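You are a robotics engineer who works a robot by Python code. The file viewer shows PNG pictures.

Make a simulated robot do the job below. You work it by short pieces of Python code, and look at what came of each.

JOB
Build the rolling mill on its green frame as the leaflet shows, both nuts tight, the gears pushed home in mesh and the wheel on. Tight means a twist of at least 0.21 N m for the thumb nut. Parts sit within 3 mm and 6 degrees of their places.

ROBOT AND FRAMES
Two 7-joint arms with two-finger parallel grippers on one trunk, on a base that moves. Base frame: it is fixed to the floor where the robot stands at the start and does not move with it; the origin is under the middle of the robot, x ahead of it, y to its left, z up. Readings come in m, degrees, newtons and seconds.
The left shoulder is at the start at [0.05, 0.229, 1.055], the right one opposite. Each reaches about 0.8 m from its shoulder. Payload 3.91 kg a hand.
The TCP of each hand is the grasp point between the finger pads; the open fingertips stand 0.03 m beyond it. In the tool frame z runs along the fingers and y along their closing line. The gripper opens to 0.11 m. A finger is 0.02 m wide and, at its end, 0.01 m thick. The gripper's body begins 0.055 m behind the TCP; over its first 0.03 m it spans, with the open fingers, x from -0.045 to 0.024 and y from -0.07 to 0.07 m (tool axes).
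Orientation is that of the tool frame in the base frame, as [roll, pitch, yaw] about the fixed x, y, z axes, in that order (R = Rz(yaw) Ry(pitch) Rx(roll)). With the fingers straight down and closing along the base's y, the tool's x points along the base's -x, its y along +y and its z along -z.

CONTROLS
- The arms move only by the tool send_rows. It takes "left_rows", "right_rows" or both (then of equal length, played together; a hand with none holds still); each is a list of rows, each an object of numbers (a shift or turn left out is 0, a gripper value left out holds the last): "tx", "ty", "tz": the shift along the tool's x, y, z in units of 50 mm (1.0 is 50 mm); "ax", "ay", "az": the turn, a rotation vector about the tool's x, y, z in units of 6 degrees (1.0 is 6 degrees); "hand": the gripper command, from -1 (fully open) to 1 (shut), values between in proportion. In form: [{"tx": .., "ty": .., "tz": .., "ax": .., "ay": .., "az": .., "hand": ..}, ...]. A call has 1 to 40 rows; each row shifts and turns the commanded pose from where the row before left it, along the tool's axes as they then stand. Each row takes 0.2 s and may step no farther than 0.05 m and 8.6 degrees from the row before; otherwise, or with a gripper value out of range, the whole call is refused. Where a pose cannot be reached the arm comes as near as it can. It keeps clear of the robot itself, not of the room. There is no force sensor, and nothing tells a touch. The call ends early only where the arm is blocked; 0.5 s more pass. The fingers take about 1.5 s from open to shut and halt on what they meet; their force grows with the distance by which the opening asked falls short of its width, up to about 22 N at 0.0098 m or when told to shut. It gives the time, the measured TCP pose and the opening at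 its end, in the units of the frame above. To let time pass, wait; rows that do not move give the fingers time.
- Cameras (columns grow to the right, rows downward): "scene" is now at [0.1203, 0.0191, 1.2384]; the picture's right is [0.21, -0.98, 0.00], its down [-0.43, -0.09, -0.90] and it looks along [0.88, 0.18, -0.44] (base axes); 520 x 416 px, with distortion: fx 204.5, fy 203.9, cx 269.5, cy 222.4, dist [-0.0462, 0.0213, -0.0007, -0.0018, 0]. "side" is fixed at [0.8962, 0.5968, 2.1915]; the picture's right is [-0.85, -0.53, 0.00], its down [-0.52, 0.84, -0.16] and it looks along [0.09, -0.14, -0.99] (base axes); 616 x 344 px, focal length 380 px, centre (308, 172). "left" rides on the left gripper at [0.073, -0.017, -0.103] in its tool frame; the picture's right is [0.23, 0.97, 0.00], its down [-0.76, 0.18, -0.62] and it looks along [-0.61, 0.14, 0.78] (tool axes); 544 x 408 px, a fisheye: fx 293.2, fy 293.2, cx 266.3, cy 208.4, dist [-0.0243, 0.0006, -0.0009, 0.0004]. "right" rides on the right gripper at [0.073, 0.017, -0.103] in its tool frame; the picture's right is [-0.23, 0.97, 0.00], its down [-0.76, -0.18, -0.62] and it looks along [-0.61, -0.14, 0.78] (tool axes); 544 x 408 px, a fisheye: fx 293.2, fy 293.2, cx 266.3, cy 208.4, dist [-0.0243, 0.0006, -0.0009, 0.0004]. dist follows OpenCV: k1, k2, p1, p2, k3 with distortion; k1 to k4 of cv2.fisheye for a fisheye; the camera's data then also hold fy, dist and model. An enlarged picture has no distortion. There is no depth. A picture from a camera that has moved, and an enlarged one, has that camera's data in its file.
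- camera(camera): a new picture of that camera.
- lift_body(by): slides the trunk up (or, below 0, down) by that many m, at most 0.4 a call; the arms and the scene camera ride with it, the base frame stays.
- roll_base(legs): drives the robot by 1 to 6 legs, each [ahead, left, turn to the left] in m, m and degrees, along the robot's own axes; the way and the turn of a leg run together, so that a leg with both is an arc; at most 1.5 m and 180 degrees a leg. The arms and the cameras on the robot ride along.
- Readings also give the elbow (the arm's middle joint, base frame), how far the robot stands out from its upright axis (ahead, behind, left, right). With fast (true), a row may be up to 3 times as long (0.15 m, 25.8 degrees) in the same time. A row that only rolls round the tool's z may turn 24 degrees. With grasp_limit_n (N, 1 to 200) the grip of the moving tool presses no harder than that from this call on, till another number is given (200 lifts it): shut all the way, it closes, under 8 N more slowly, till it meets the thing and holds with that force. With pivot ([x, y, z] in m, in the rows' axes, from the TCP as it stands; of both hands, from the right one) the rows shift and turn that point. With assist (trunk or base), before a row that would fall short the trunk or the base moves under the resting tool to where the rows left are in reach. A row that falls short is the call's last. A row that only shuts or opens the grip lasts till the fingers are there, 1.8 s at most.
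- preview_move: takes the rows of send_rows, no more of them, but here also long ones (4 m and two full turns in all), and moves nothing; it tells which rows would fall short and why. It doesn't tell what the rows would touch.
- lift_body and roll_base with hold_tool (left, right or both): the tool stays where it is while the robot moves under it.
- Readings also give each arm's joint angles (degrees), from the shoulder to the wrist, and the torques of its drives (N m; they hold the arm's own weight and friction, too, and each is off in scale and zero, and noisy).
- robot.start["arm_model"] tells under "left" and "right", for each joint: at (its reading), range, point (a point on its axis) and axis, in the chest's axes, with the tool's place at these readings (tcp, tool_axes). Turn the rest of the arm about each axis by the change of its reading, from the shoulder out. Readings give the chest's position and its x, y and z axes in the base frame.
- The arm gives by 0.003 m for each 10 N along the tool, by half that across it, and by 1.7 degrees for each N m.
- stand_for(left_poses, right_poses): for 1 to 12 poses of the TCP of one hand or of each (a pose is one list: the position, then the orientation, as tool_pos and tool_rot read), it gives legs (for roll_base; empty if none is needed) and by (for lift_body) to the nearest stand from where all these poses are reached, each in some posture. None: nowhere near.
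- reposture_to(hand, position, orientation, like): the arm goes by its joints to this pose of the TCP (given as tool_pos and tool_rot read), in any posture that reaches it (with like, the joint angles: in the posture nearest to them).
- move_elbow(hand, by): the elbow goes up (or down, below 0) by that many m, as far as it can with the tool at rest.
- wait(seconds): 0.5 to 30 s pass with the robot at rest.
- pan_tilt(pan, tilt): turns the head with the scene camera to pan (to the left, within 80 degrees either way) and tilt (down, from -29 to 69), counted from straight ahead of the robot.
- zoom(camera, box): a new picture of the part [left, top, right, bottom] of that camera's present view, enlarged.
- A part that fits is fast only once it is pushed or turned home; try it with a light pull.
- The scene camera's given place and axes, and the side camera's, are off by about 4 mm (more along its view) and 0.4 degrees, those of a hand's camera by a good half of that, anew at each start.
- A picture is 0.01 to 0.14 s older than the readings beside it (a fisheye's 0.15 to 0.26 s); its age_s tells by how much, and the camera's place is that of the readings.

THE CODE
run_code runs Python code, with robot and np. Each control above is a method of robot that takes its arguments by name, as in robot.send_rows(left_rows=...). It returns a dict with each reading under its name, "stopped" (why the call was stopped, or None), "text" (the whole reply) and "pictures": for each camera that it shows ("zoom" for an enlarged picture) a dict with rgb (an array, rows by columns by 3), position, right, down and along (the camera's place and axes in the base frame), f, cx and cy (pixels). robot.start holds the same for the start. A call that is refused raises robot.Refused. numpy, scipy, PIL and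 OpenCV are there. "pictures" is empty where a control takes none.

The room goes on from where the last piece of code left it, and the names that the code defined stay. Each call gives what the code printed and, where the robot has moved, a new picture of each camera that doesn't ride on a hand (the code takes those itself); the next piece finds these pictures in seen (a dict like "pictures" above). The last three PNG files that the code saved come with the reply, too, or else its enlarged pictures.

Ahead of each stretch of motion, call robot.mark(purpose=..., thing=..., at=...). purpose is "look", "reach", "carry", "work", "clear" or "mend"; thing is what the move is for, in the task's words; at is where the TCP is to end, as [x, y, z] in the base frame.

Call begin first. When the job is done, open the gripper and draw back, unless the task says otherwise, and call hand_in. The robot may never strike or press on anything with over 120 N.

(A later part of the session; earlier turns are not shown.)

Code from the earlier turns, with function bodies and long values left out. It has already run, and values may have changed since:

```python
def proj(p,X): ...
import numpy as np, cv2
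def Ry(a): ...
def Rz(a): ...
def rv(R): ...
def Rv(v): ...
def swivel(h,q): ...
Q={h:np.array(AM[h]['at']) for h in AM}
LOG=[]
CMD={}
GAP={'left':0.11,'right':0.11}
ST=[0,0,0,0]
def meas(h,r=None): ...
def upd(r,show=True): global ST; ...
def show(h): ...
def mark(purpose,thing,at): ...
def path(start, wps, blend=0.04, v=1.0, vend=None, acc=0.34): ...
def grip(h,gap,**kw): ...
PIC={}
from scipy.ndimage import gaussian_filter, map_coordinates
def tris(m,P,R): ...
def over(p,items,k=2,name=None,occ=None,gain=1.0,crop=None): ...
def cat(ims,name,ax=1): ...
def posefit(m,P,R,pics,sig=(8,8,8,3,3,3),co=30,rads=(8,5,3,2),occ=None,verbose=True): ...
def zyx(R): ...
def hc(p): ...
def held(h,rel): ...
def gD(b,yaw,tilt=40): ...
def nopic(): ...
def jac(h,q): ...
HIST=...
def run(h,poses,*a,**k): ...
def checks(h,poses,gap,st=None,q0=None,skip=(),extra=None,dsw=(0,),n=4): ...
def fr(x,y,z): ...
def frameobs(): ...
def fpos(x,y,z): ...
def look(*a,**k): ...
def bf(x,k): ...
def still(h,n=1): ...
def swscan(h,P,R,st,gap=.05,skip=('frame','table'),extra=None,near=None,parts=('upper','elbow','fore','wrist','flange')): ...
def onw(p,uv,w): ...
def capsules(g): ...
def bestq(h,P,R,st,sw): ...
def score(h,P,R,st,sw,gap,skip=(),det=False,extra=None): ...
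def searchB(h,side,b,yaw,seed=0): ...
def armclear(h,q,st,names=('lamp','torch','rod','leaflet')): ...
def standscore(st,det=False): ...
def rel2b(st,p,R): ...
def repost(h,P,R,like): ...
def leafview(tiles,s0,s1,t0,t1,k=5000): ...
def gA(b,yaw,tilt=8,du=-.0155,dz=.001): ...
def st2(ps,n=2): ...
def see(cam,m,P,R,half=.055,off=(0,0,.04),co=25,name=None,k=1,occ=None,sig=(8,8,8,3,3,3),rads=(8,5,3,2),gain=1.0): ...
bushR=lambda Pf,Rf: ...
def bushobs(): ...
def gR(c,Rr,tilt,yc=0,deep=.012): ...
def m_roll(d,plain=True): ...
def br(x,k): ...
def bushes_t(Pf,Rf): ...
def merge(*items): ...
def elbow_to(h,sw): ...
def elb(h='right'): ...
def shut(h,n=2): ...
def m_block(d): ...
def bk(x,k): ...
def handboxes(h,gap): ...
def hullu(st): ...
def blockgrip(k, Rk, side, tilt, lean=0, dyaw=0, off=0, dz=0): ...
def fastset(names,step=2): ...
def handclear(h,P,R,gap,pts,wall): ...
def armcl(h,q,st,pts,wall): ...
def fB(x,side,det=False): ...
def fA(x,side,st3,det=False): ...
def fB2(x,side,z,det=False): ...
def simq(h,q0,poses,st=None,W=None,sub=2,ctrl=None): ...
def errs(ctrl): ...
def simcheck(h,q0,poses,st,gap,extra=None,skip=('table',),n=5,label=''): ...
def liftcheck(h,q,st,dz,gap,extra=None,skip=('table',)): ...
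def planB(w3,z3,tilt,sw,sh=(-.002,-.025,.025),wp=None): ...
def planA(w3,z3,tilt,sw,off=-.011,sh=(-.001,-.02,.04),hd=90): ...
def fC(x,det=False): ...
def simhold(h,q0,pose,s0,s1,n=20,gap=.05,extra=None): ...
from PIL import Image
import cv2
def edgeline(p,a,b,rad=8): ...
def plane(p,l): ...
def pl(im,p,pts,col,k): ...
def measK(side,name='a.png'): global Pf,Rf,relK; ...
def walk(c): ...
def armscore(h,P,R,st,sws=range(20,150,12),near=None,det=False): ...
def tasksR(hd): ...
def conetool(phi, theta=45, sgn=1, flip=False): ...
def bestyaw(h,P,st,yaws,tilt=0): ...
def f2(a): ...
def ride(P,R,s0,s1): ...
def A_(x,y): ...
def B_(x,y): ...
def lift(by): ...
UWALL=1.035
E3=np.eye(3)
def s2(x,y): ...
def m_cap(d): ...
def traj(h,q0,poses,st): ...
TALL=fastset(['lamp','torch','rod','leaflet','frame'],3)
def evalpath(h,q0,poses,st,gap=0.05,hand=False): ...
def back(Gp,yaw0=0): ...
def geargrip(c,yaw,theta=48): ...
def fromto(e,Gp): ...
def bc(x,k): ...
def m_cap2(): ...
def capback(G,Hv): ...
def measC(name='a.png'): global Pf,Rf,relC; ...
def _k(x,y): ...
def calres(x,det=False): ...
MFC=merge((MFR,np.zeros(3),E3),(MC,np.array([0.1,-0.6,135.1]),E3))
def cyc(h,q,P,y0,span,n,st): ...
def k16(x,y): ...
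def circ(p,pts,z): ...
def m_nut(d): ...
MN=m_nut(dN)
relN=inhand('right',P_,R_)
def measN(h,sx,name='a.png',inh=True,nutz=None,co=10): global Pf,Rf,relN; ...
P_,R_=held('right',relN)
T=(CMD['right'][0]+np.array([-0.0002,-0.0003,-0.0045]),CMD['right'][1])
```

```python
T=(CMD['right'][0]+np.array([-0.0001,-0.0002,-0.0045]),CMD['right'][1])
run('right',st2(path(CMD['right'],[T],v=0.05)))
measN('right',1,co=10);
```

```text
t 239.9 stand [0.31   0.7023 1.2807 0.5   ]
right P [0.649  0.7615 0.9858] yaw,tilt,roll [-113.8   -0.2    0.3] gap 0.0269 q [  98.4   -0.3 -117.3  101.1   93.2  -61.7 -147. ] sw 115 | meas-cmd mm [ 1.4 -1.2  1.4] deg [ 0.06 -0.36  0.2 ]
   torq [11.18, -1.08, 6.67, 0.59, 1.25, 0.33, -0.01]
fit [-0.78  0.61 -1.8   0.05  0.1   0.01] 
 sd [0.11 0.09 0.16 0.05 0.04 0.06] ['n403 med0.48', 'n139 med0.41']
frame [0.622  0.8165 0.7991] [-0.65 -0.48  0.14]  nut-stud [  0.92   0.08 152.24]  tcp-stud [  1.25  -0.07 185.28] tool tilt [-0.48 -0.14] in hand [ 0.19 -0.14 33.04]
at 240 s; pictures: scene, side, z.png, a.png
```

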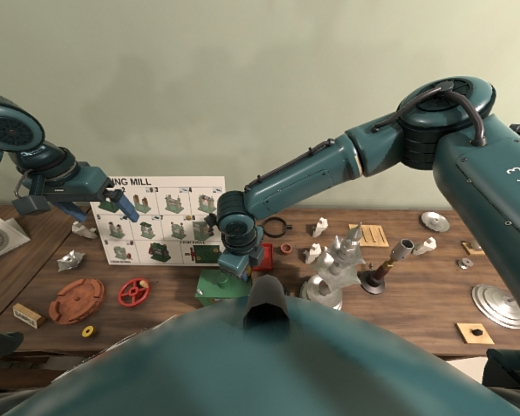

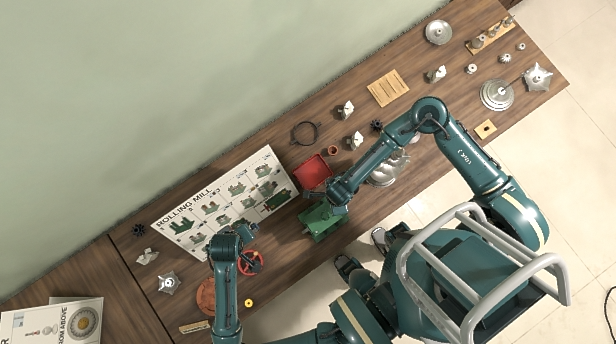

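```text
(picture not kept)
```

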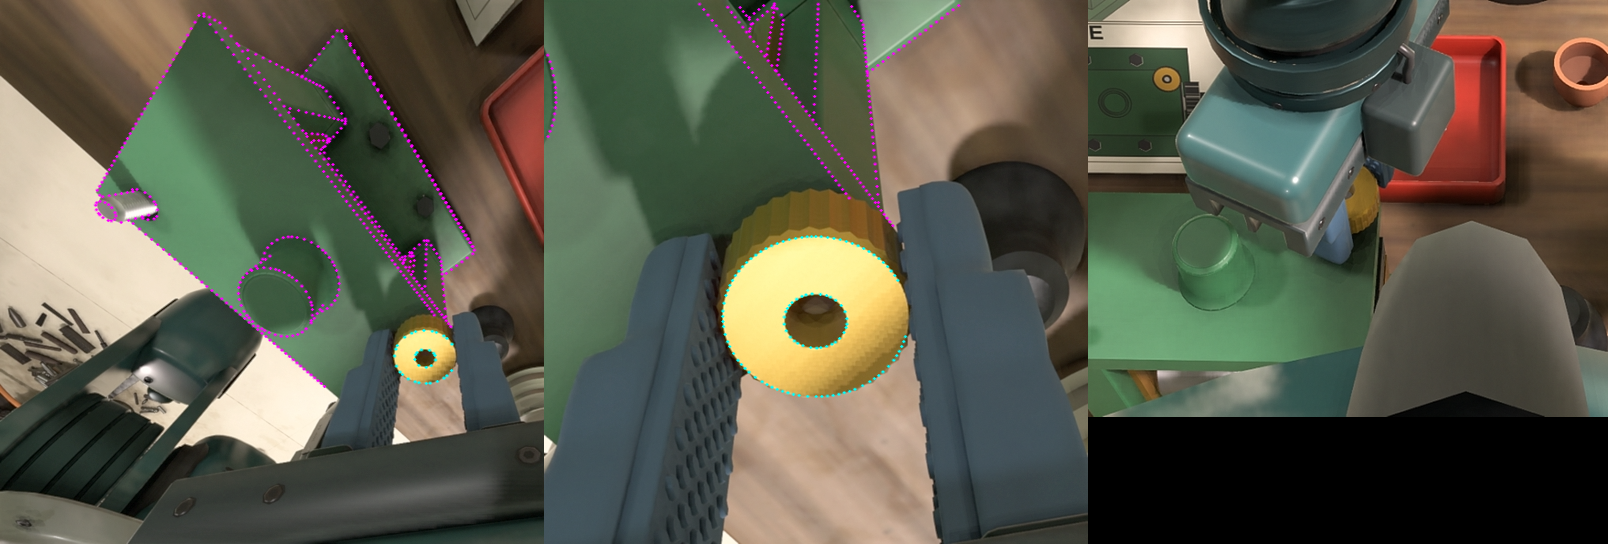

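```python
def spin(h,deg,step=24,pre=(),post=(),quiet=False,**kw):
    n=int(np.ceil(abs(deg)/step-1e-9)); rows=list(pre)+[{'az':deg/n/6} for i in range(n)]+list(post)
    r=robot.send_rows(**{h+'_rows':rows},**kw)
    if r['stopped']: print('STOPPED',r['stopped'])
    P,R=CMD[h]
    for w_ in rows:
        P=P+R@np.array([w_.get('tx',0),w_.get('ty',0),w_.get('tz',0)])*0.05; R=R@Rv(np.radians(6*np.array([w_.get('ax',0),w_.get('ay',0),w_.get('az',0)])))
        if 'hand' in w_: GAP[h]=(1-w_['hand'])/2*0.11
    CMD[h]=(P,R); upd(r,False)
    if not quiet: show(h)
    return r
mark('work','thumb nut',CMD['right'][0]-np.array([0,0,0.004]))
r=spin('right',144,post=[{},{}]); elb()
print([l for l in r['text'].split('\n') if 'allow' in l])
measN('right',1,co=20);
```

```text
right P [0.6482 0.7615 0.985 ] yaw,tilt,roll [102.4   0.2  -0.1] gap 0.0269 q [ 101.7   -2.5 -120.9  100.7   97.   -57.1   -4.1] sw 120 | meas-cmd mm [ 0.6 -1.2  0.6] deg [ 0.22 -0.06  0.4 ]
   torq [12.03, 0.57, 5.83, 0.53, 0.97, 0.1, 0.02]
  arm fore/lamp 87, flange/cap 108, flange/frame 113
["right joints allow a turn about the tool's z of: [190.0, -160.0]"]
fit [ 0.48 -2.22 -0.16 -0.87  0.35 -1.53] 
 sd [0.08 0.11 0.21 0.05 0.04 0.06] ['n398 med0.48', 'n391 med0.56']
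frame [0.6229 0.8146 0.7992] [-2.17 -0.15 -0.74]  nut-stud [  0.76   0.03 151.42]  tcp-stud [  0.59  -0.36 184.5 ] tool tilt [-0.15  0.74] in hand [ 0.09 -0.24 33.09]
at 242 s; pictures: scene, side, z.png, a.png
```

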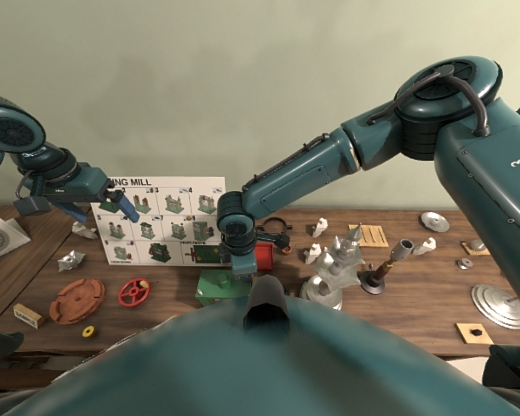

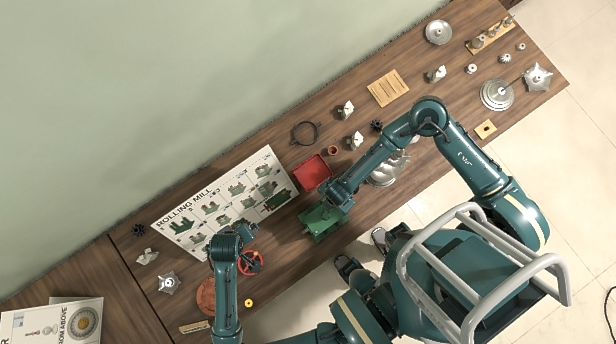

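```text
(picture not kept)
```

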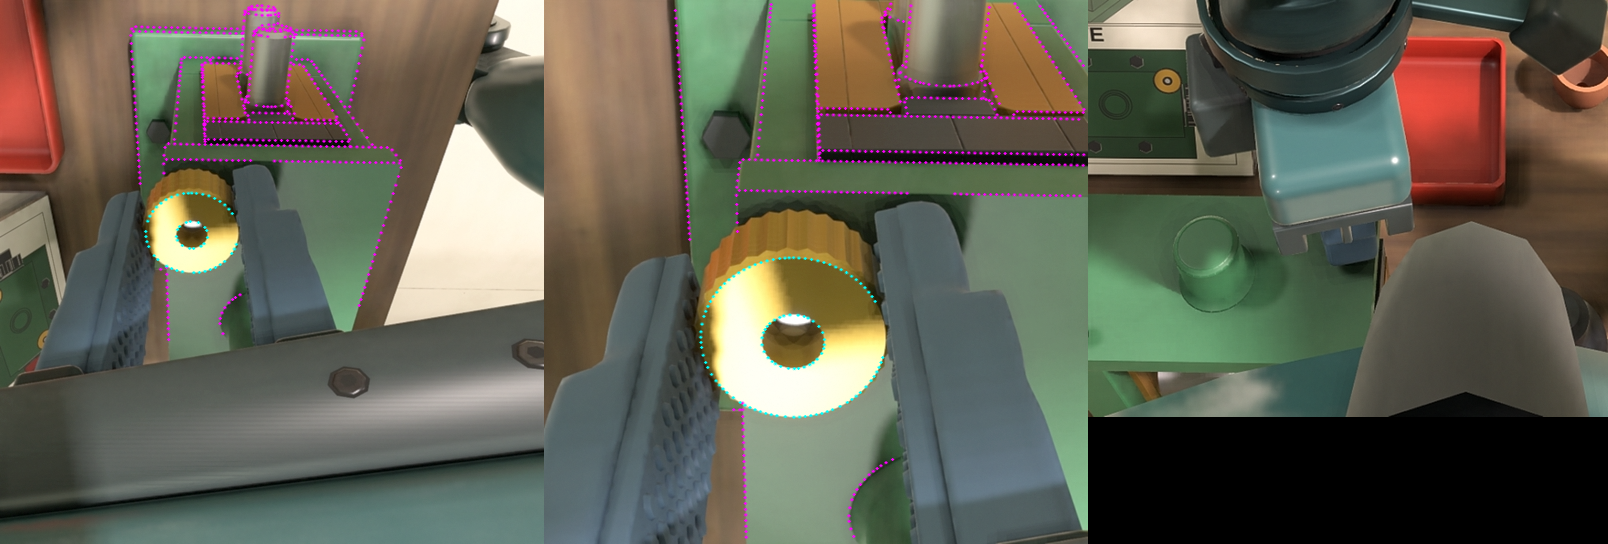

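```python
r=spin('right',156,pre=[{'tz':0.0005/0.05}],post=[{},{}]); elb()
measN('right',1,co=20);
```

```text
right P [0.6495 0.7612 0.9855] yaw,tilt,roll [-53.5   0.1  -0. ] gap 0.0269 q [ 108.    -6.8 -127.1  100.5  104.6  -49.7  149.9] sw 130 | meas-cmd mm [ 1.9 -1.5  1.6] deg [-0.08 -0.06  0.5 ]
   torq [12.3, 0.35, 7.54, -0.23, 0.93, 0.61, 0.08]
  arm fore/lamp 108, flange/cap 108, flange/frame 112
fit [-0.48  3.14  0.17  0.99  0.15 -0.07] 
 sd [0.45 0.4  0.17 0.15 0.18 0.1 ] ['n185 med0.32', 'n49 med0.07']
frame [0.6222 0.8172 0.7997] [-2.24  0.04  0.24]  nut-stud [  0.76   0.16 151.75]  tcp-stud [  0.93   0.26 184.51] tool tilt [ 0.04 -0.24] in hand [ 0.15 -0.13 32.77]
at 244 s; pictures: scene, side, z.png, a.png
```

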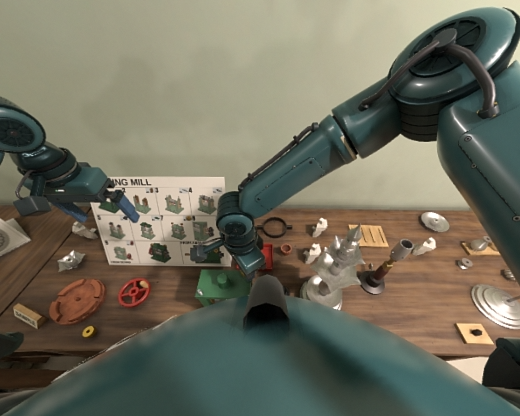

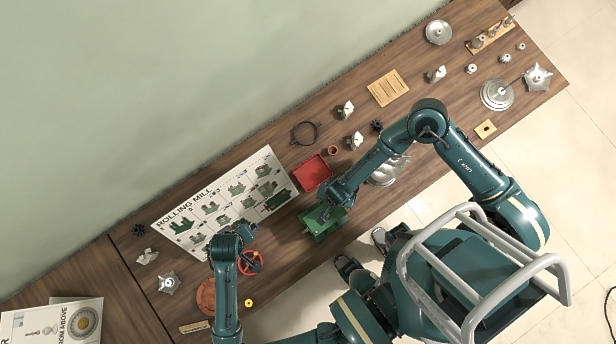

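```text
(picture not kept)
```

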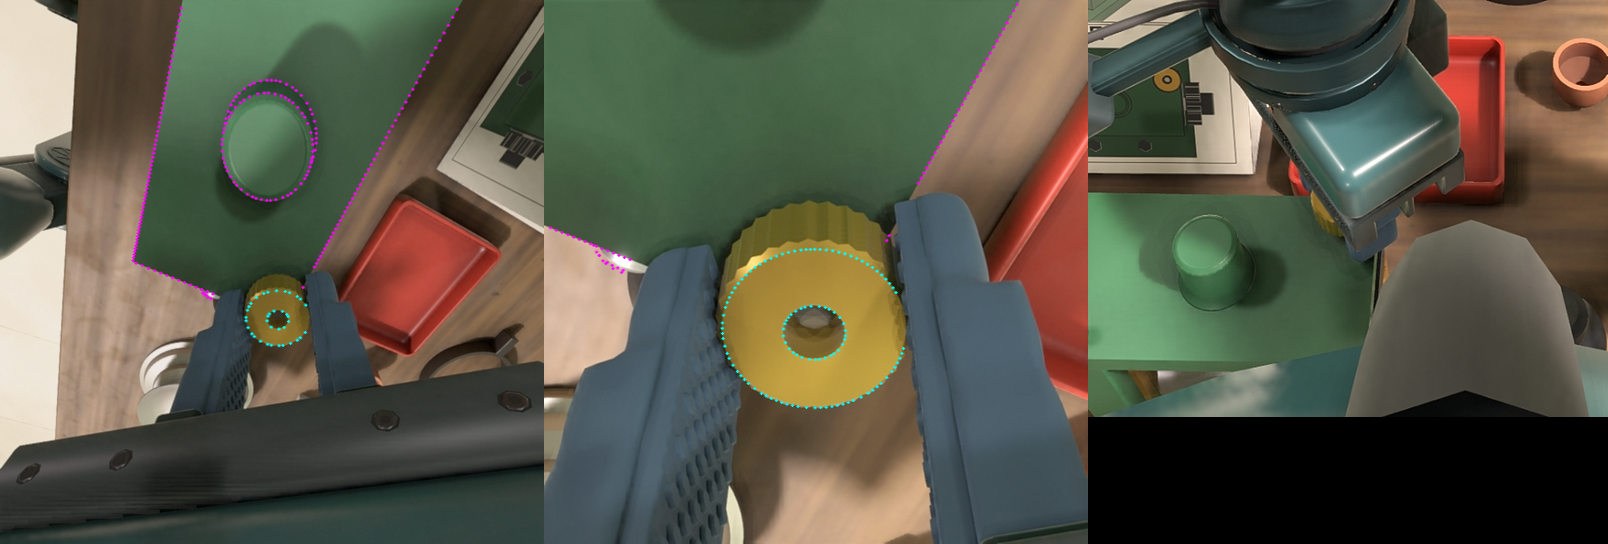

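```python
def hv(g): return 1-2*g/0.11
def tipview(h,name,nutz):
    P_=fpos(26.5*SX,-53*SX,nutz)
    pn=look(h,P_+np.array([0,0,0.014]),0.018); nopic(); PIC[name]=pn
    return pn['rgb']
SX=1
i1=tipview('right','n1',151.5)
r=spin('right',-300,pre=[{'hand':hv(0.037)}],post=[{},{}]); elb()
Rf=Rz(-0.65)@Ry(-0.5); Pf=np.array([0.6225,0.8165,0.8004])
measN('right',1,inh=False,nutz=151,co=20);
i2=tipview('right','n2',151.5)
cat([i1,i2],'b.png')
```

```text
right P [0.6492 0.7626 0.9837] yaw,tilt,roll [-114.     0.1   -0.4] gap 0.0369 q [  97.6   -0.2 -116.9  100.5   93.4  -62.2 -147.5] sw 114 | meas-cmd mm [ 1.6 -0.1 -0.2] deg [ 0.07  0.41 -0.  ]
   torq [13.5, -0.01, 6.96, -0.97, 0.05, 0.03, 0.04]
  arm fore/lamp 73, flange/cap 107, flange/frame 112
fit [ 0.6   0.6  -0.6   0.16 -0.49 -0.07] 
 sd [0.11 0.09 0.12 0.05 0.04 0.06] ['n388 med0.45', 'n159 med0.38']
frame [0.6242 0.8157 0.8002] [-0.72 -0.99  0.17]  nut-stud [  0.98   0.11 151.38]  tcp-stud [  0.73   0.82 183.49] tool tilt [-0.99 -0.17] in hand [-0.24  0.98 32.1 ]
at 247 s; pictures: scene, side, a.png, z.png, b.png
```

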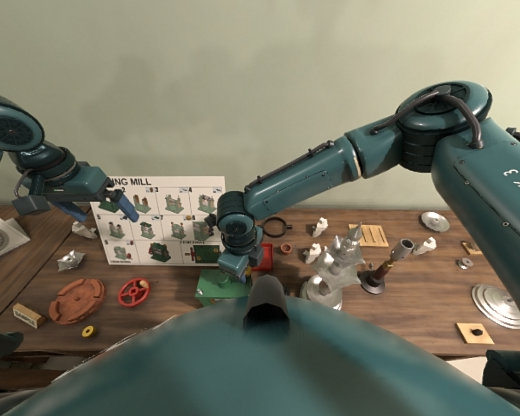

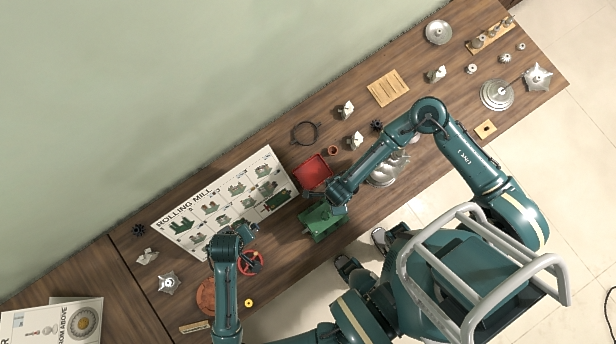

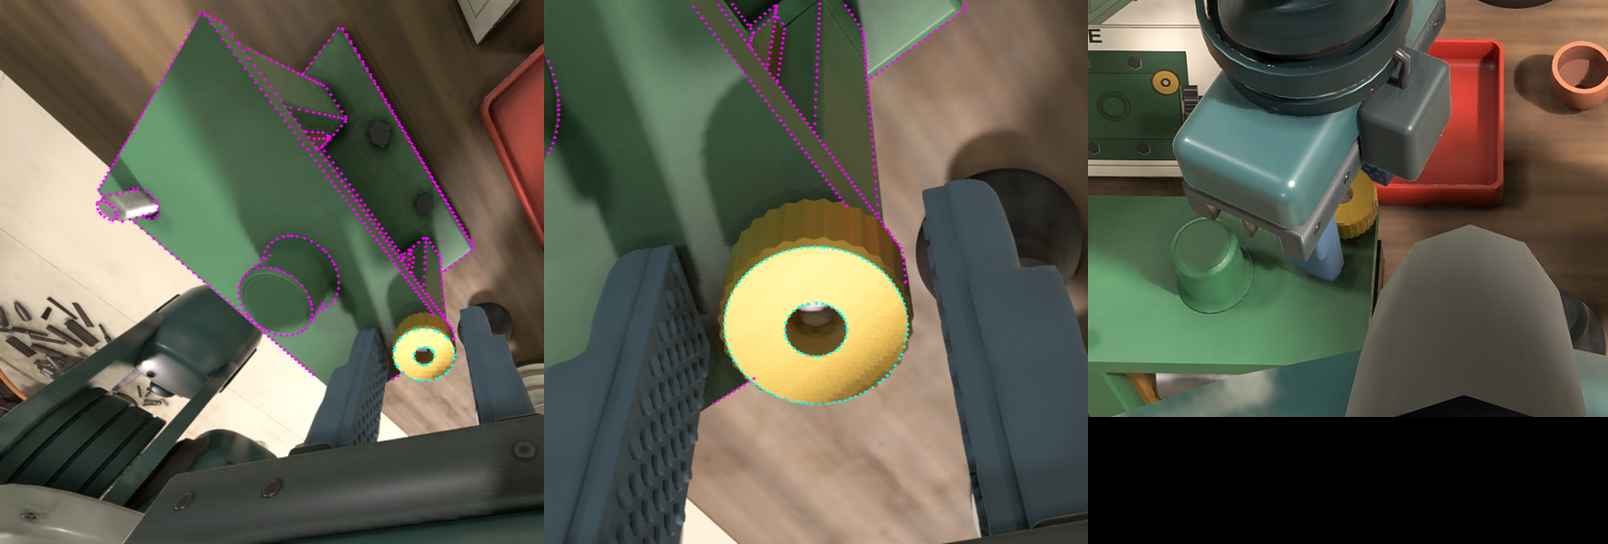

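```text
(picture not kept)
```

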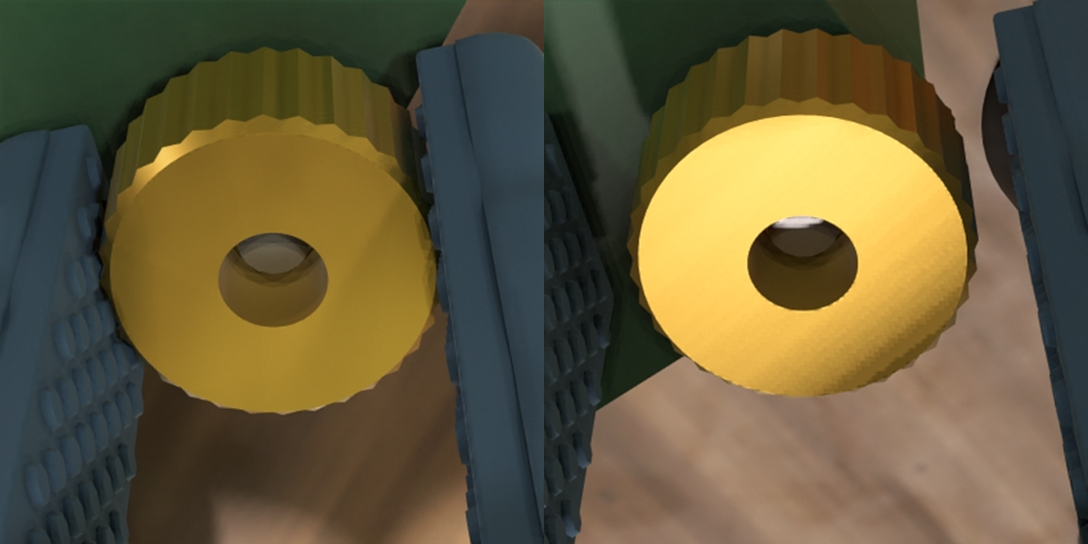

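```python
def stroke(h,deg=300,pre=(),feed=0.0004):
    r=spin(h,deg,pre=list(pre)+[{'hand':1}]+([{'tz':feed/0.05}] if feed else []),post=[{},{}],quiet=True)
    tq=r[h+'_joint torques']; print('stroke: q7 %.1f torque7 %.2f gap %.4f sw %.0f'%(Q[h][6],tq[6],r[h+'_finger_gap'],swivel(h,Q[h])),tq)
    return r
def rewind(h,deg=300,lift=0.0004):
    r=spin(h,-deg,pre=[{'hand':hv(0.037)}]+([{'tz':-lift/0.05}] if lift else []),post=[{},{}],quiet=True)
    print('rewind: q7 %.1f torque7 %.2f sw %.0f'%(Q[h][6],r[h+'_joint torques'][6],swivel(h,Q[h])),'arm clearance %.0f'%(1000*armcl(h,Q[h],ST,TALL,UWALL)))
    return r
nz=151.4; pre=[{'tx':-0.0002/0.05,'ty':0.0008/0.05}]
for i in range(3):
    r=stroke('right',pre=pre,feed=0); pre=[]
    if r['stopped'] or abs(r['right_joint torques'][6])>0.2: break
    r=rewind('right',lift=0)
    P_,R_=measN('right',1,inh=False,nutz=nz-1,co=10); nz=(Rf.T@(P_-Pf))[2]*1000
    if r['stopped'] or swivel('right',Q['right'])<106: break
```

```text
stroke: q7 150.6 torque7 0.01 gap 0.0270 sw 130 [13.7, 1.18, 7.16, -0.89, 0.78, -0.13, 0.01]
rewind: q7 -147.7 torque7 0.03 sw 113 arm clearance 66
fit [ 0.43 -0.89  1.67 -0.11  0.01  0.19] 
 sd [0.11 0.09 0.12 0.05 0.05 0.06] ['n402 med0.43', 'n132 med0.43']
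frame [0.6245 0.8166 0.8008] [-0.53 -0.98  0.06]  nut-stud [  1.28   0.37 150.78]  tcp-stud [  0.84  -1.01 182.8 ] tool tilt [-0.98 -0.06] in hand [ 1.69  0.35 32.01]
stroke: q7 150.9 torque7 -0.06 gap 0.0268 sw 128 [13.8, 0.94, 7.18, -1.14, 0.57, 0.04, -0.06]
rewind: q7 -147.3 torque7 0.05 sw 113 arm clearance 63
fit [-0.73  0.53 -1.05  0.2   0.29  0.22] 
 sd [0.11 0.09 0.12 0.05 0.04 0.06] ['n405 med0.48', 'n157 med0.45']
frame [0.6237 0.816  0.8004] [-0.31 -0.69  0.25]  nut-stud [  1.29   0.26 149.61]  tcp-stud [  0.53   0.07 183.44] tool tilt [-0.69 -0.25] in hand [ 0.78  0.94 33.81]
stroke: q7 151.0 torque7 0.04 gap 0.0272 sw 129 [13.63, 0.66, 7.13, -0.45, 0.81, 0.12, 0.04]
rewind: q7 -147.6 torque7 0.03 sw 113 arm clearance 66
fit [ 0.11  0.11  0.09  0.16 -0.07  0.1 ] 
 sd [0.11 0.1  0.12 0.05 0.04 0.06] ['n388 med0.44', 'n141 med0.47']
frame [0.6238 0.8162 0.8005] [-0.21 -0.75  0.42]  nut-stud [  1.18   0.27 148.62]  tcp-stud [  0.53   0.44 183.47] tool tilt [-0.75 -0.42] in hand [ 0.51  0.98 34.84]
at 270 s; pictures: scene, side, z.png, a.png
```

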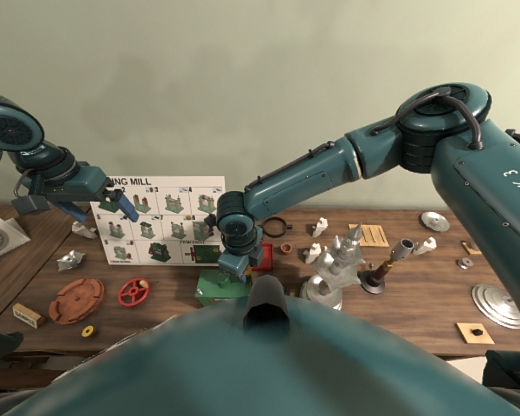

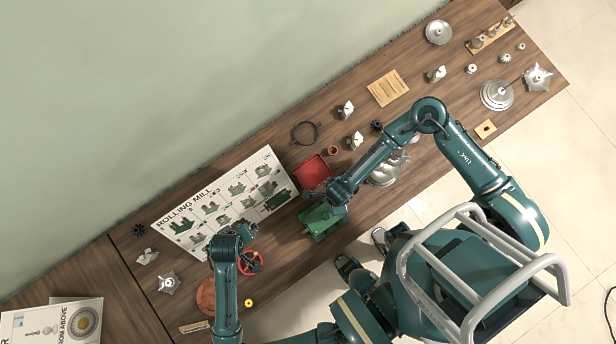

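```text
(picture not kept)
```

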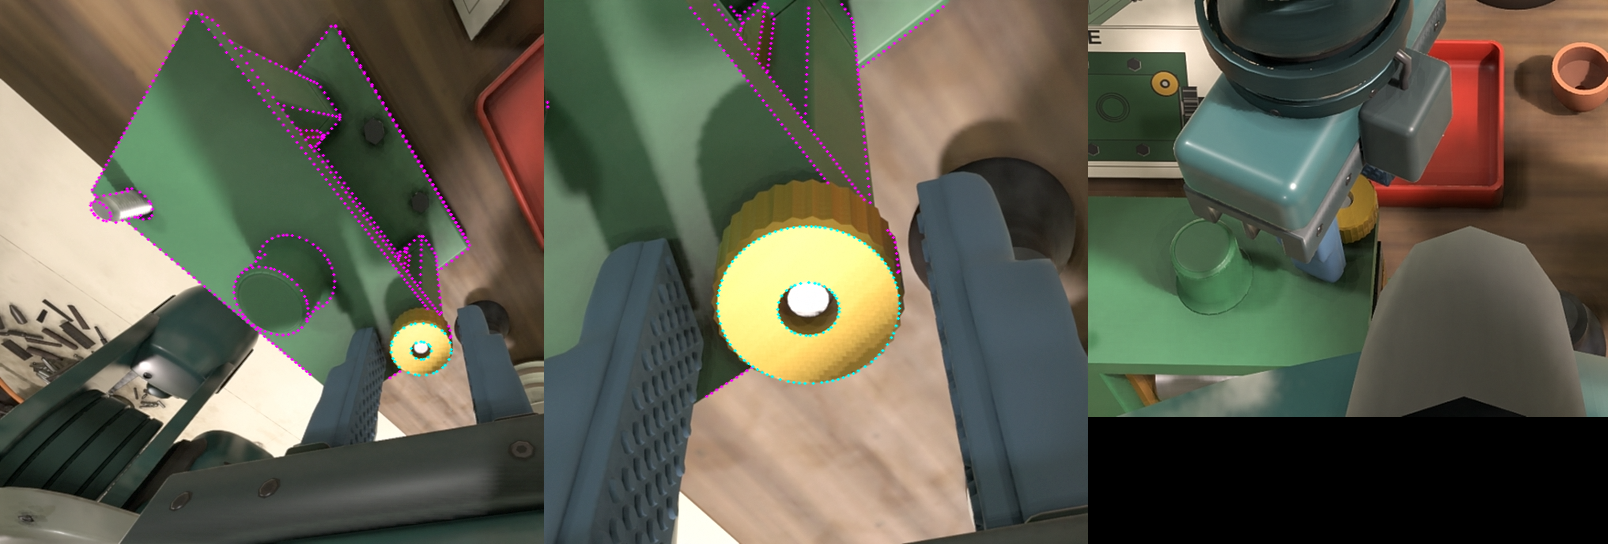

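```python
def feel(h,segs,pre=(),lim=0.15):
    first=True
    for d in segs:
        r=spin(h,d,pre=(list(pre)+[{'hand':1}]) if first else [],post=[{}],quiet=True); first=False
        tq=r[h+'_joint torques'][6]; e=np.degrees(rv(CMD[h][1].T@meas(h,r)[1]))[2]
        print('  +%d: q7 %.1f torque7 %.2f lag %.1f gap %.4f'%(d,Q[h][6],tq,e,r[h+'_finger_gap']))
        if r['stopped'] or abs(tq)>lim: return True
    return False
done=feel('right',[144,72,84],pre=[{'tz':0.0018/0.05,'tx':0.0002/0.05,'ty':0.0004/0.05}])
print(done)
Image.fromarray(tipview('right','n3',148)).save('b.png')
```

```text
+144: q7 -3.5 torque7 -0.01 lag 0.1 gap 0.0268
  +72: q7 68.4 torque7 0.05 lag 0.1 gap 0.0268
  +84: q7 150.8 torque7 0.11 lag -0.5 gap 0.0273
False
at 274 s; pictures: scene, side, z.png, b.png
```

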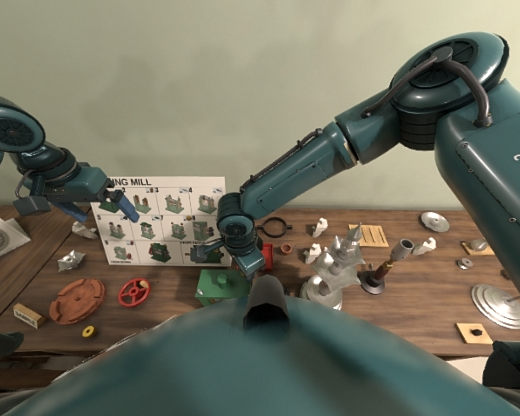

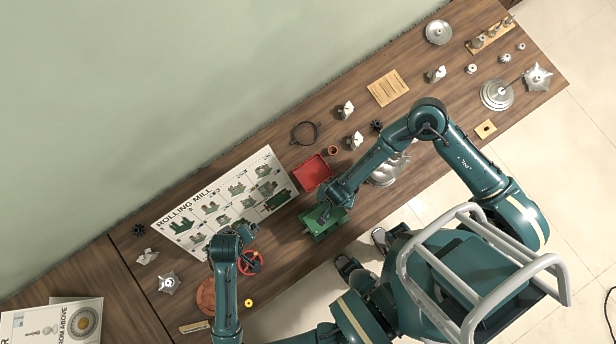

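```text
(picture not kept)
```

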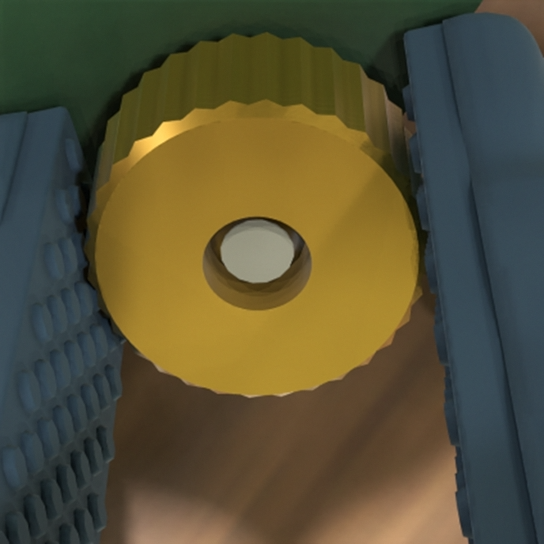

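```python
def tq7(h,n=8):
    v=[robot.camera(camera='side')[h+'_joint torques'][6] for i in range(n)]
    return round(float(np.mean(v)),3),round(float(np.std(v)),3)
print(tq7('right'))
r=rewind('right',deg=192,lift=0); print('free',tq7('right'))
P_,R_=measN('right',1,inh=False,nutz=147.6,co=14)
```

```text
Traceback (most recent call last):
  File "code185", line 5, in <module>
    print(tq7('right'))
          ~~~^^^^^^^^^
  File "code185", line 3, in tq7
    v=[robot.camera(camera='side')[h+'_joint torques'][6] for i in range(n)]
       ~~~~~~~~~~~~~~~~~~~~~~~~~~~^^^^^^^^^^^^^^^^^^^^
KeyError: 'right_joint torques'
at 274 s; pictures: none, as the robot has not moved
```

```python
def tq7(h,n=2): return [robot.wait(seconds=0.5)[h+'_joint torques'][6] for i in range(n)]
print(tq7('right'))
```

```text
[0.13, -0.11]
at 275 s; pictures: scene, side
```

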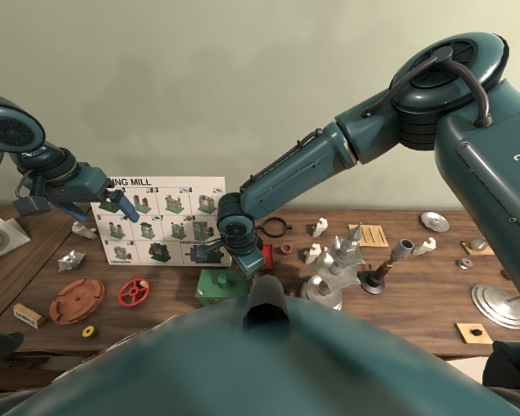

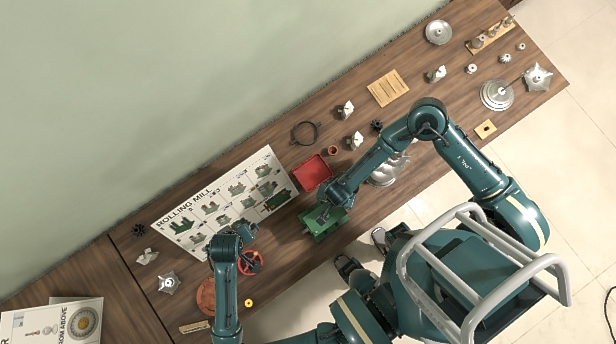

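```python
r=rewind('right',deg=264,lift=0)
P_,R_=measN('right',1,inh=False,nutz=147.6,co=14)
Image.fromarray(tipview('right','n4',148)).save('b.png')
```

```text
rewind: q7 -111.3 torque7 0.05 sw 113 arm clearance 63
fit [ 0.19 -0.98  0.37 -0.56 -0.06 -0.29] 
 sd [0.13 0.08 0.13 0.05 0.06 0.08] ['n433 med0.51', 'n297 med0.70']
frame [0.624  0.8152 0.8009] [-0.49 -0.81 -0.14]  nut-stud [  1.04   0.12 147.68]  tcp-stud [  1.2   -0.22 180.75] tool tilt [-0.81  0.14] in hand [ 0.39 -0.07 33.06]
at 278 s; pictures: scene, side, a.png, z.png, b.png
```

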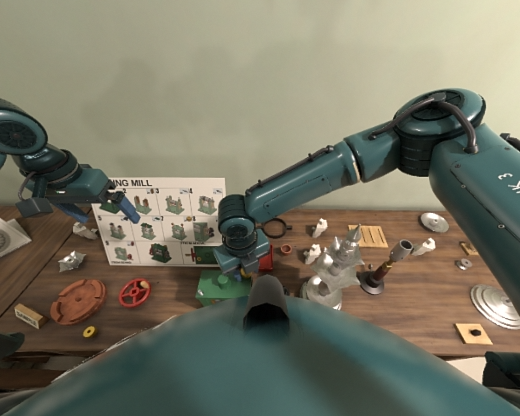

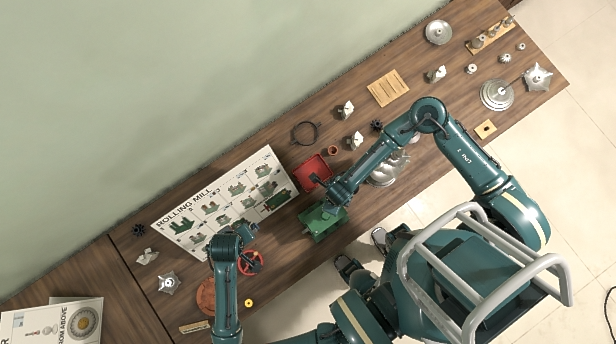

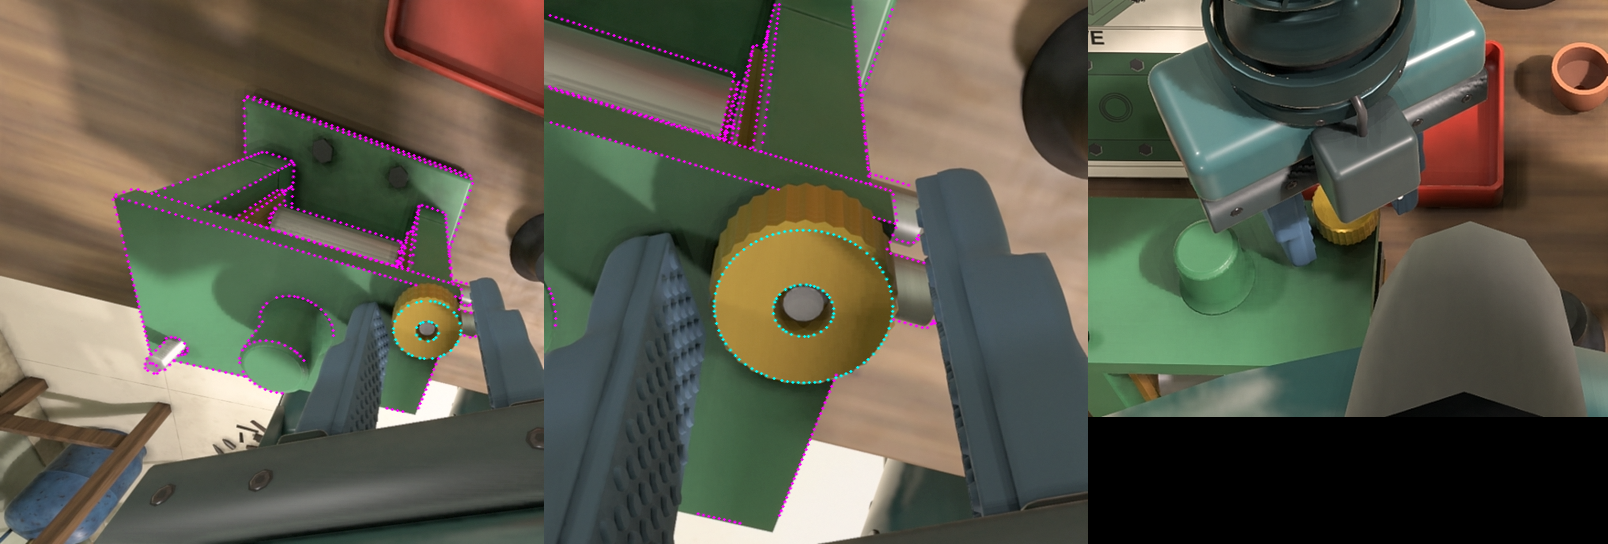

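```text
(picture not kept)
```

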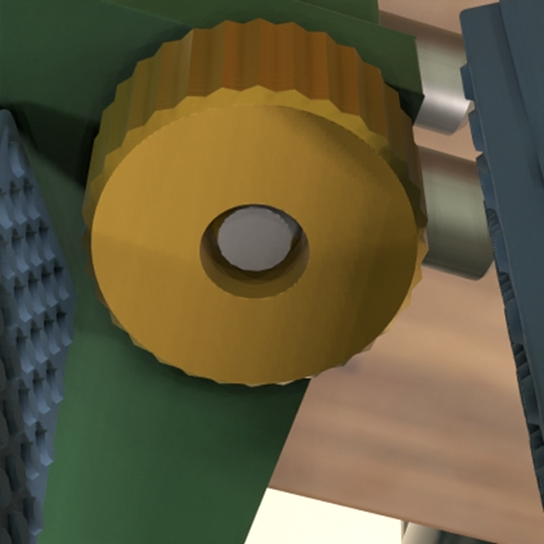

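```python
def knurl(h,nutz=147.3,ret=False):
    P0_=fpos(26.5*SX,-53*SX,nutz); pn=hc(look(h,P0_+np.array([0,0,0.012]),0.02)); nopic()
    P_,_=posefit(MN,P0_,E3,[pn],sig=(2,2,2,.05,.05,.01),co=35,rads=(8,5,3,2),verbose=False)[:2]
    R=CMD[h][1]; a=np.radians(np.arange(-50,50,0.25)); im=pn['rgb'].astype(float)
    hsv=cv2.cvtColor(pn['rgb'],cv2.COLOR_RGB2HSV).astype(float)
    mask=gaussian_filter(((hsv[...,0]>10)&(hsv[...,0]<33)&(hsv[...,1]>150)).astype(float),1)
    prof=0
    for rr in np.arange(12.0,15.6,0.1):
        X=P_+np.array([0,0,0.0045])+(np.outer(np.cos(a),R[:,0])+np.outer(np.sin(a),R[:,1]))*rr*1e-3
        uv=proj(pn,X); prof=prof+map_coordinates(mask,[uv[:,1],uv[:,0]],order=1)
    prof=prof-gaussian_filter(prof,30); w_=np.hanning(len(a))
    F={N:np.sum(prof*w_*np.exp(-1j*N*a)) for N in (24,26,28,30,32,36)}
    N=max(F,key=lambda k:abs(F[k])) if ret else 30
    if ret: print({k:round(abs(v)) for k,v in F.items()})
    return round((-np.degrees(np.angle(F[N]))/N)%(360/N),1),round(abs(F[N])),round((Rf.T@(P_-Pf))[2]*1000,1)
print(knurl('right',147.7,True))
def feel2(h,segs,pre=None,lim=0.15):
    for i,d in enumerate(segs):
        r=spin(h,d,pre=(list(pre)+[{'hand':1}]) if (i==0 and pre is not None) else [],post=[{},{}],quiet=True)
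        tq=r[h+'_joint torques'][6]; e=np.degrees(rv(CMD[h][1].T@meas(h,r)[1]))[2]
        print('  +%d: q7 %.1f torque7 %.2f lag %.1f gap %.4f'%(d,Q[h][6],tq,e,r[h+'_finger_gap']),'knurl',knurl(h))
        if r['stopped'] or abs(tq)>lim: return True
    return False
print(feel2('right',[42,42,42],pre=[]))
```

```text
{24: 22, 26: 20, 28: 78, 30: 151, 32: 176, 36: 60}
(np.float64(3.8), 176, np.float64(147.1))
  +42: q7 -69.6 torque7 0.06 lag -0.4 gap 0.0276 knurl (np.float64(7.8), 153, np.float64(146.6))
  +42: q7 -28.1 torque7 0.11 lag -0.3 gap 0.0272 knurl (np.float64(11.8), 156, np.float64(146.6))
  +42: q7 14.0 torque7 0.18 lag -0.4 gap 0.0270 knurl (np.float64(4.9), 139, np.float64(146.8))
True
at 282 s; pictures: scene, side, z.png
```

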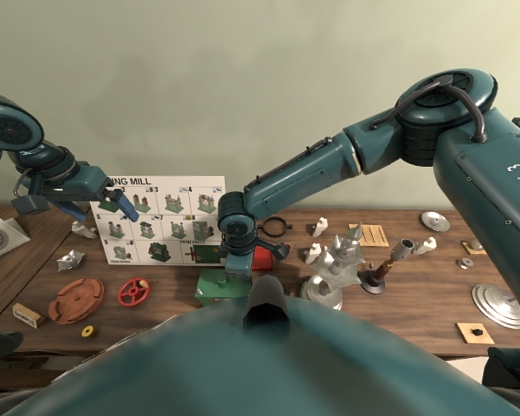

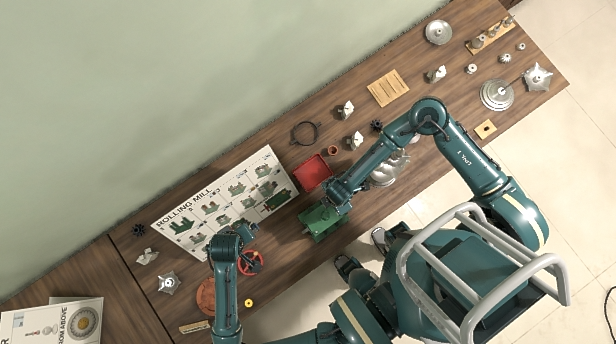

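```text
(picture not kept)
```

```python
p0=hc(PIC['nutA0']); a=np.radians(np.arange(0,360,0.25)); c0=np.array([0.6317,0.1135,0.7985])
hsv=cv2.cvtColor(p0['rgb'],cv2.COLOR_RGB2HSV).astype(float); mask=gaussian_filter(((hsv[...,0]>10)&(hsv[...,0]<33)&(hsv[...,1]>150)).astype(float),0.7)
prof=0
for rr in np.arange(12.5,15.6,0.1):
    X=c0+np.c_[np.cos(a)*rr*1e-3,np.sin(a)*rr*1e-3,np.full(len(a),0.017)]; uv=proj(p0,X); prof=prof+map_coordinates(mask,[uv[:,1],uv[:,0]],order=1)
prof=prof-gaussian_filter(prof,30,mode='wrap'); F=np.abs(np.fft.rfft(prof)); print({n_:round(F[n_]) for n_ in range(26,38)})
for d in (8,8):
    r=spin('right',d,step=4,quiet=True)
    e=np.degrees(rv(CMD['right'][1].T@meas('right',r)[1]))[2]
    print(r['t'],'q7',Q['right'][6],'torque',r['right_joint torques'],'lag %.1f'%e,r['right_finger_gap'])
```

```text
{26: 81, 27: 43, 28: 169, 29: 129, 30: 201, 31: 506, 32: 698, 33: 262, 34: 87, 35: 165, 36: 35, 37: 58}
282.4 q7 22.4 torque [14.06, 1.38, 6.67, -1.02, 0.27, -0.08, 0.12] lag -0.2 0.027
283.0 q7 30.1 torque [13.4, 0.23, 7.25, -1.69, 0.23, 0.15, 0.18] lag -0.7 0.0268
at 283 s; pictures: scene, side
```

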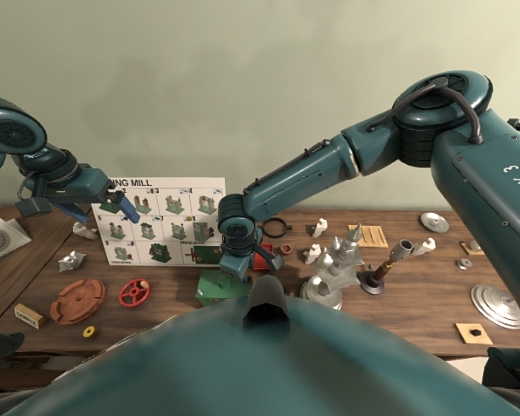

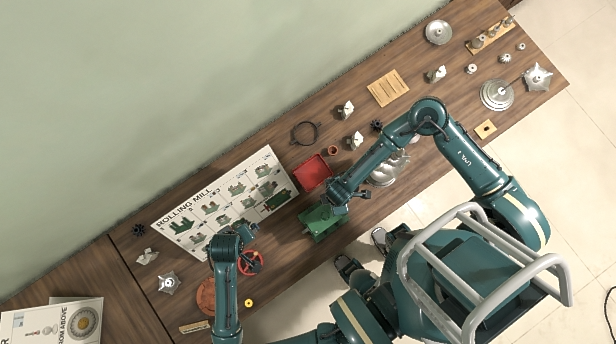

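```python
log=[]
for i in range(14):
    r=spin('right',2.0,quiet=True)
    e=np.degrees(rv(CMD['right'][1].T@meas('right',r)[1]))[2]
    log.append((r['t'],Q['right'][6],r['right_joint torques'][6],round(e,1),r['right_finger_gap']))
    if log[-1][2]>0.32: break
for l in log: print(l)
print(knurl('right'))
```

```text
(284.0, np.float64(32.2), 0.23, np.float64(-0.5), 0.0269)
(284.5, np.float64(34.0), 0.26, np.float64(-1.0), 0.0269)
(285.0, np.float64(36.3), 0.17, np.float64(-0.6), 0.0269)
(285.4, np.float64(38.4), 0.19, np.float64(-0.5), 0.027)
(285.9, np.float64(40.1), 0.16, np.float64(-0.7), 0.027)
(286.5, np.float64(42.3), 0.1, np.float64(-0.2), 0.027)
(287.5, np.float64(44.0), 0.14, np.float64(-0.5), 0.0269)
(288.0, np.float64(46.0), 0.19, np.float64(-0.6), 0.0269)
(288.5, np.float64(48.1), 0.15, np.float64(-0.6), 0.027)
(289.0, np.float64(50.0), 0.22, np.float64(-0.6), 0.027)
(289.5, np.float64(51.8), 0.25, np.float64(-0.7), 0.027)
(290.0, np.float64(53.9), 0.25, np.float64(-0.8), 0.0268)
(290.5, np.float64(56.3), 0.27, np.float64(-0.4), 0.0271)
(291.1, np.float64(58.1), 0.15, np.float64(-0.7), 0.0271)
(np.float64(5.8), 169, np.float64(146.4))
at 291 s; pictures: scene, side, z.png
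```

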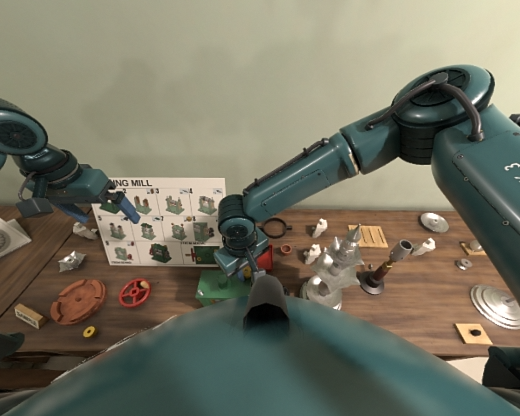

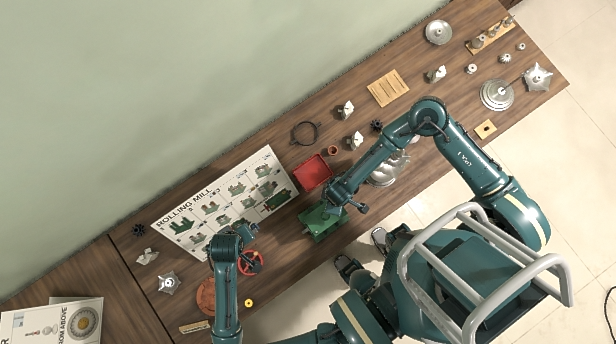

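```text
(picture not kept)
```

```python
print([k for k in LOG[-1]] if isinstance(LOG[-1],dict) else LOG[-1], len(LOG), any('grasp_limit' in str(l) for l in LOG), any('grasp_limit' in str(l) for l in HIST) if hasattr(HIST,'__iter__') else HIST)
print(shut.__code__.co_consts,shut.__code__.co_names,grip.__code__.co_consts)
def yawfit(h):
    pw=look(h,fpos(0,0,135),0.09); nopic()
    P_,R_=posefit(MFC,Pf,Rf,[hc(pw)],sig=(3,3,3,1,1,2),co=8,rads=(10,6,4,3,2,2),occ=tris(MN,fpos(26.5*SX,-53*SX,147),Rf),verbose=False)[:2]
    return zyx(R_),pw
y1,pw1=yawfit('right'); print(y1)
r=robot.wait(seconds=0.5); print(r['t'],r['right_joint torques'],r['right_joint angles'])
y1,pw1=yawfit('right'); print(y1)
over(hc(pw1),[(MFC,Pf,Rf)],k=2,name='a.png');
```

```text
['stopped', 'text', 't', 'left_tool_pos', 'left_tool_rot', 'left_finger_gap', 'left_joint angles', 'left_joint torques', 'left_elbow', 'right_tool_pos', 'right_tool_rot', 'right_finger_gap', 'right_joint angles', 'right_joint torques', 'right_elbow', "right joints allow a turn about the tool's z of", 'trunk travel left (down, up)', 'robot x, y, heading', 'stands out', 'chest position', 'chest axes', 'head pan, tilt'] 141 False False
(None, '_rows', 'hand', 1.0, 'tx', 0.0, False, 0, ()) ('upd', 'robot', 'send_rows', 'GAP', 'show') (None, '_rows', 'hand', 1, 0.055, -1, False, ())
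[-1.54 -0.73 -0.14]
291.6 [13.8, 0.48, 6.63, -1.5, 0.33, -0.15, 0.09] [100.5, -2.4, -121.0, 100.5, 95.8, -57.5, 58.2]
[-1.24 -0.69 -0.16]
at 292 s; pictures: scene, side, z.png, a.png
```

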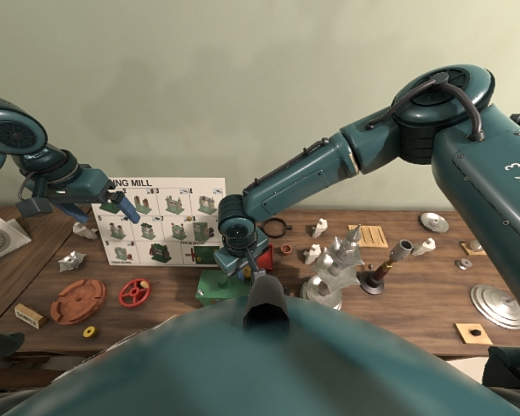

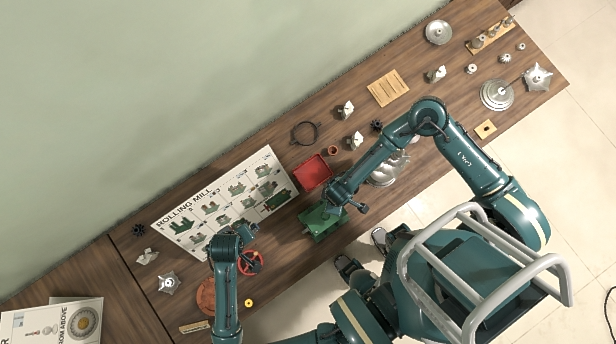

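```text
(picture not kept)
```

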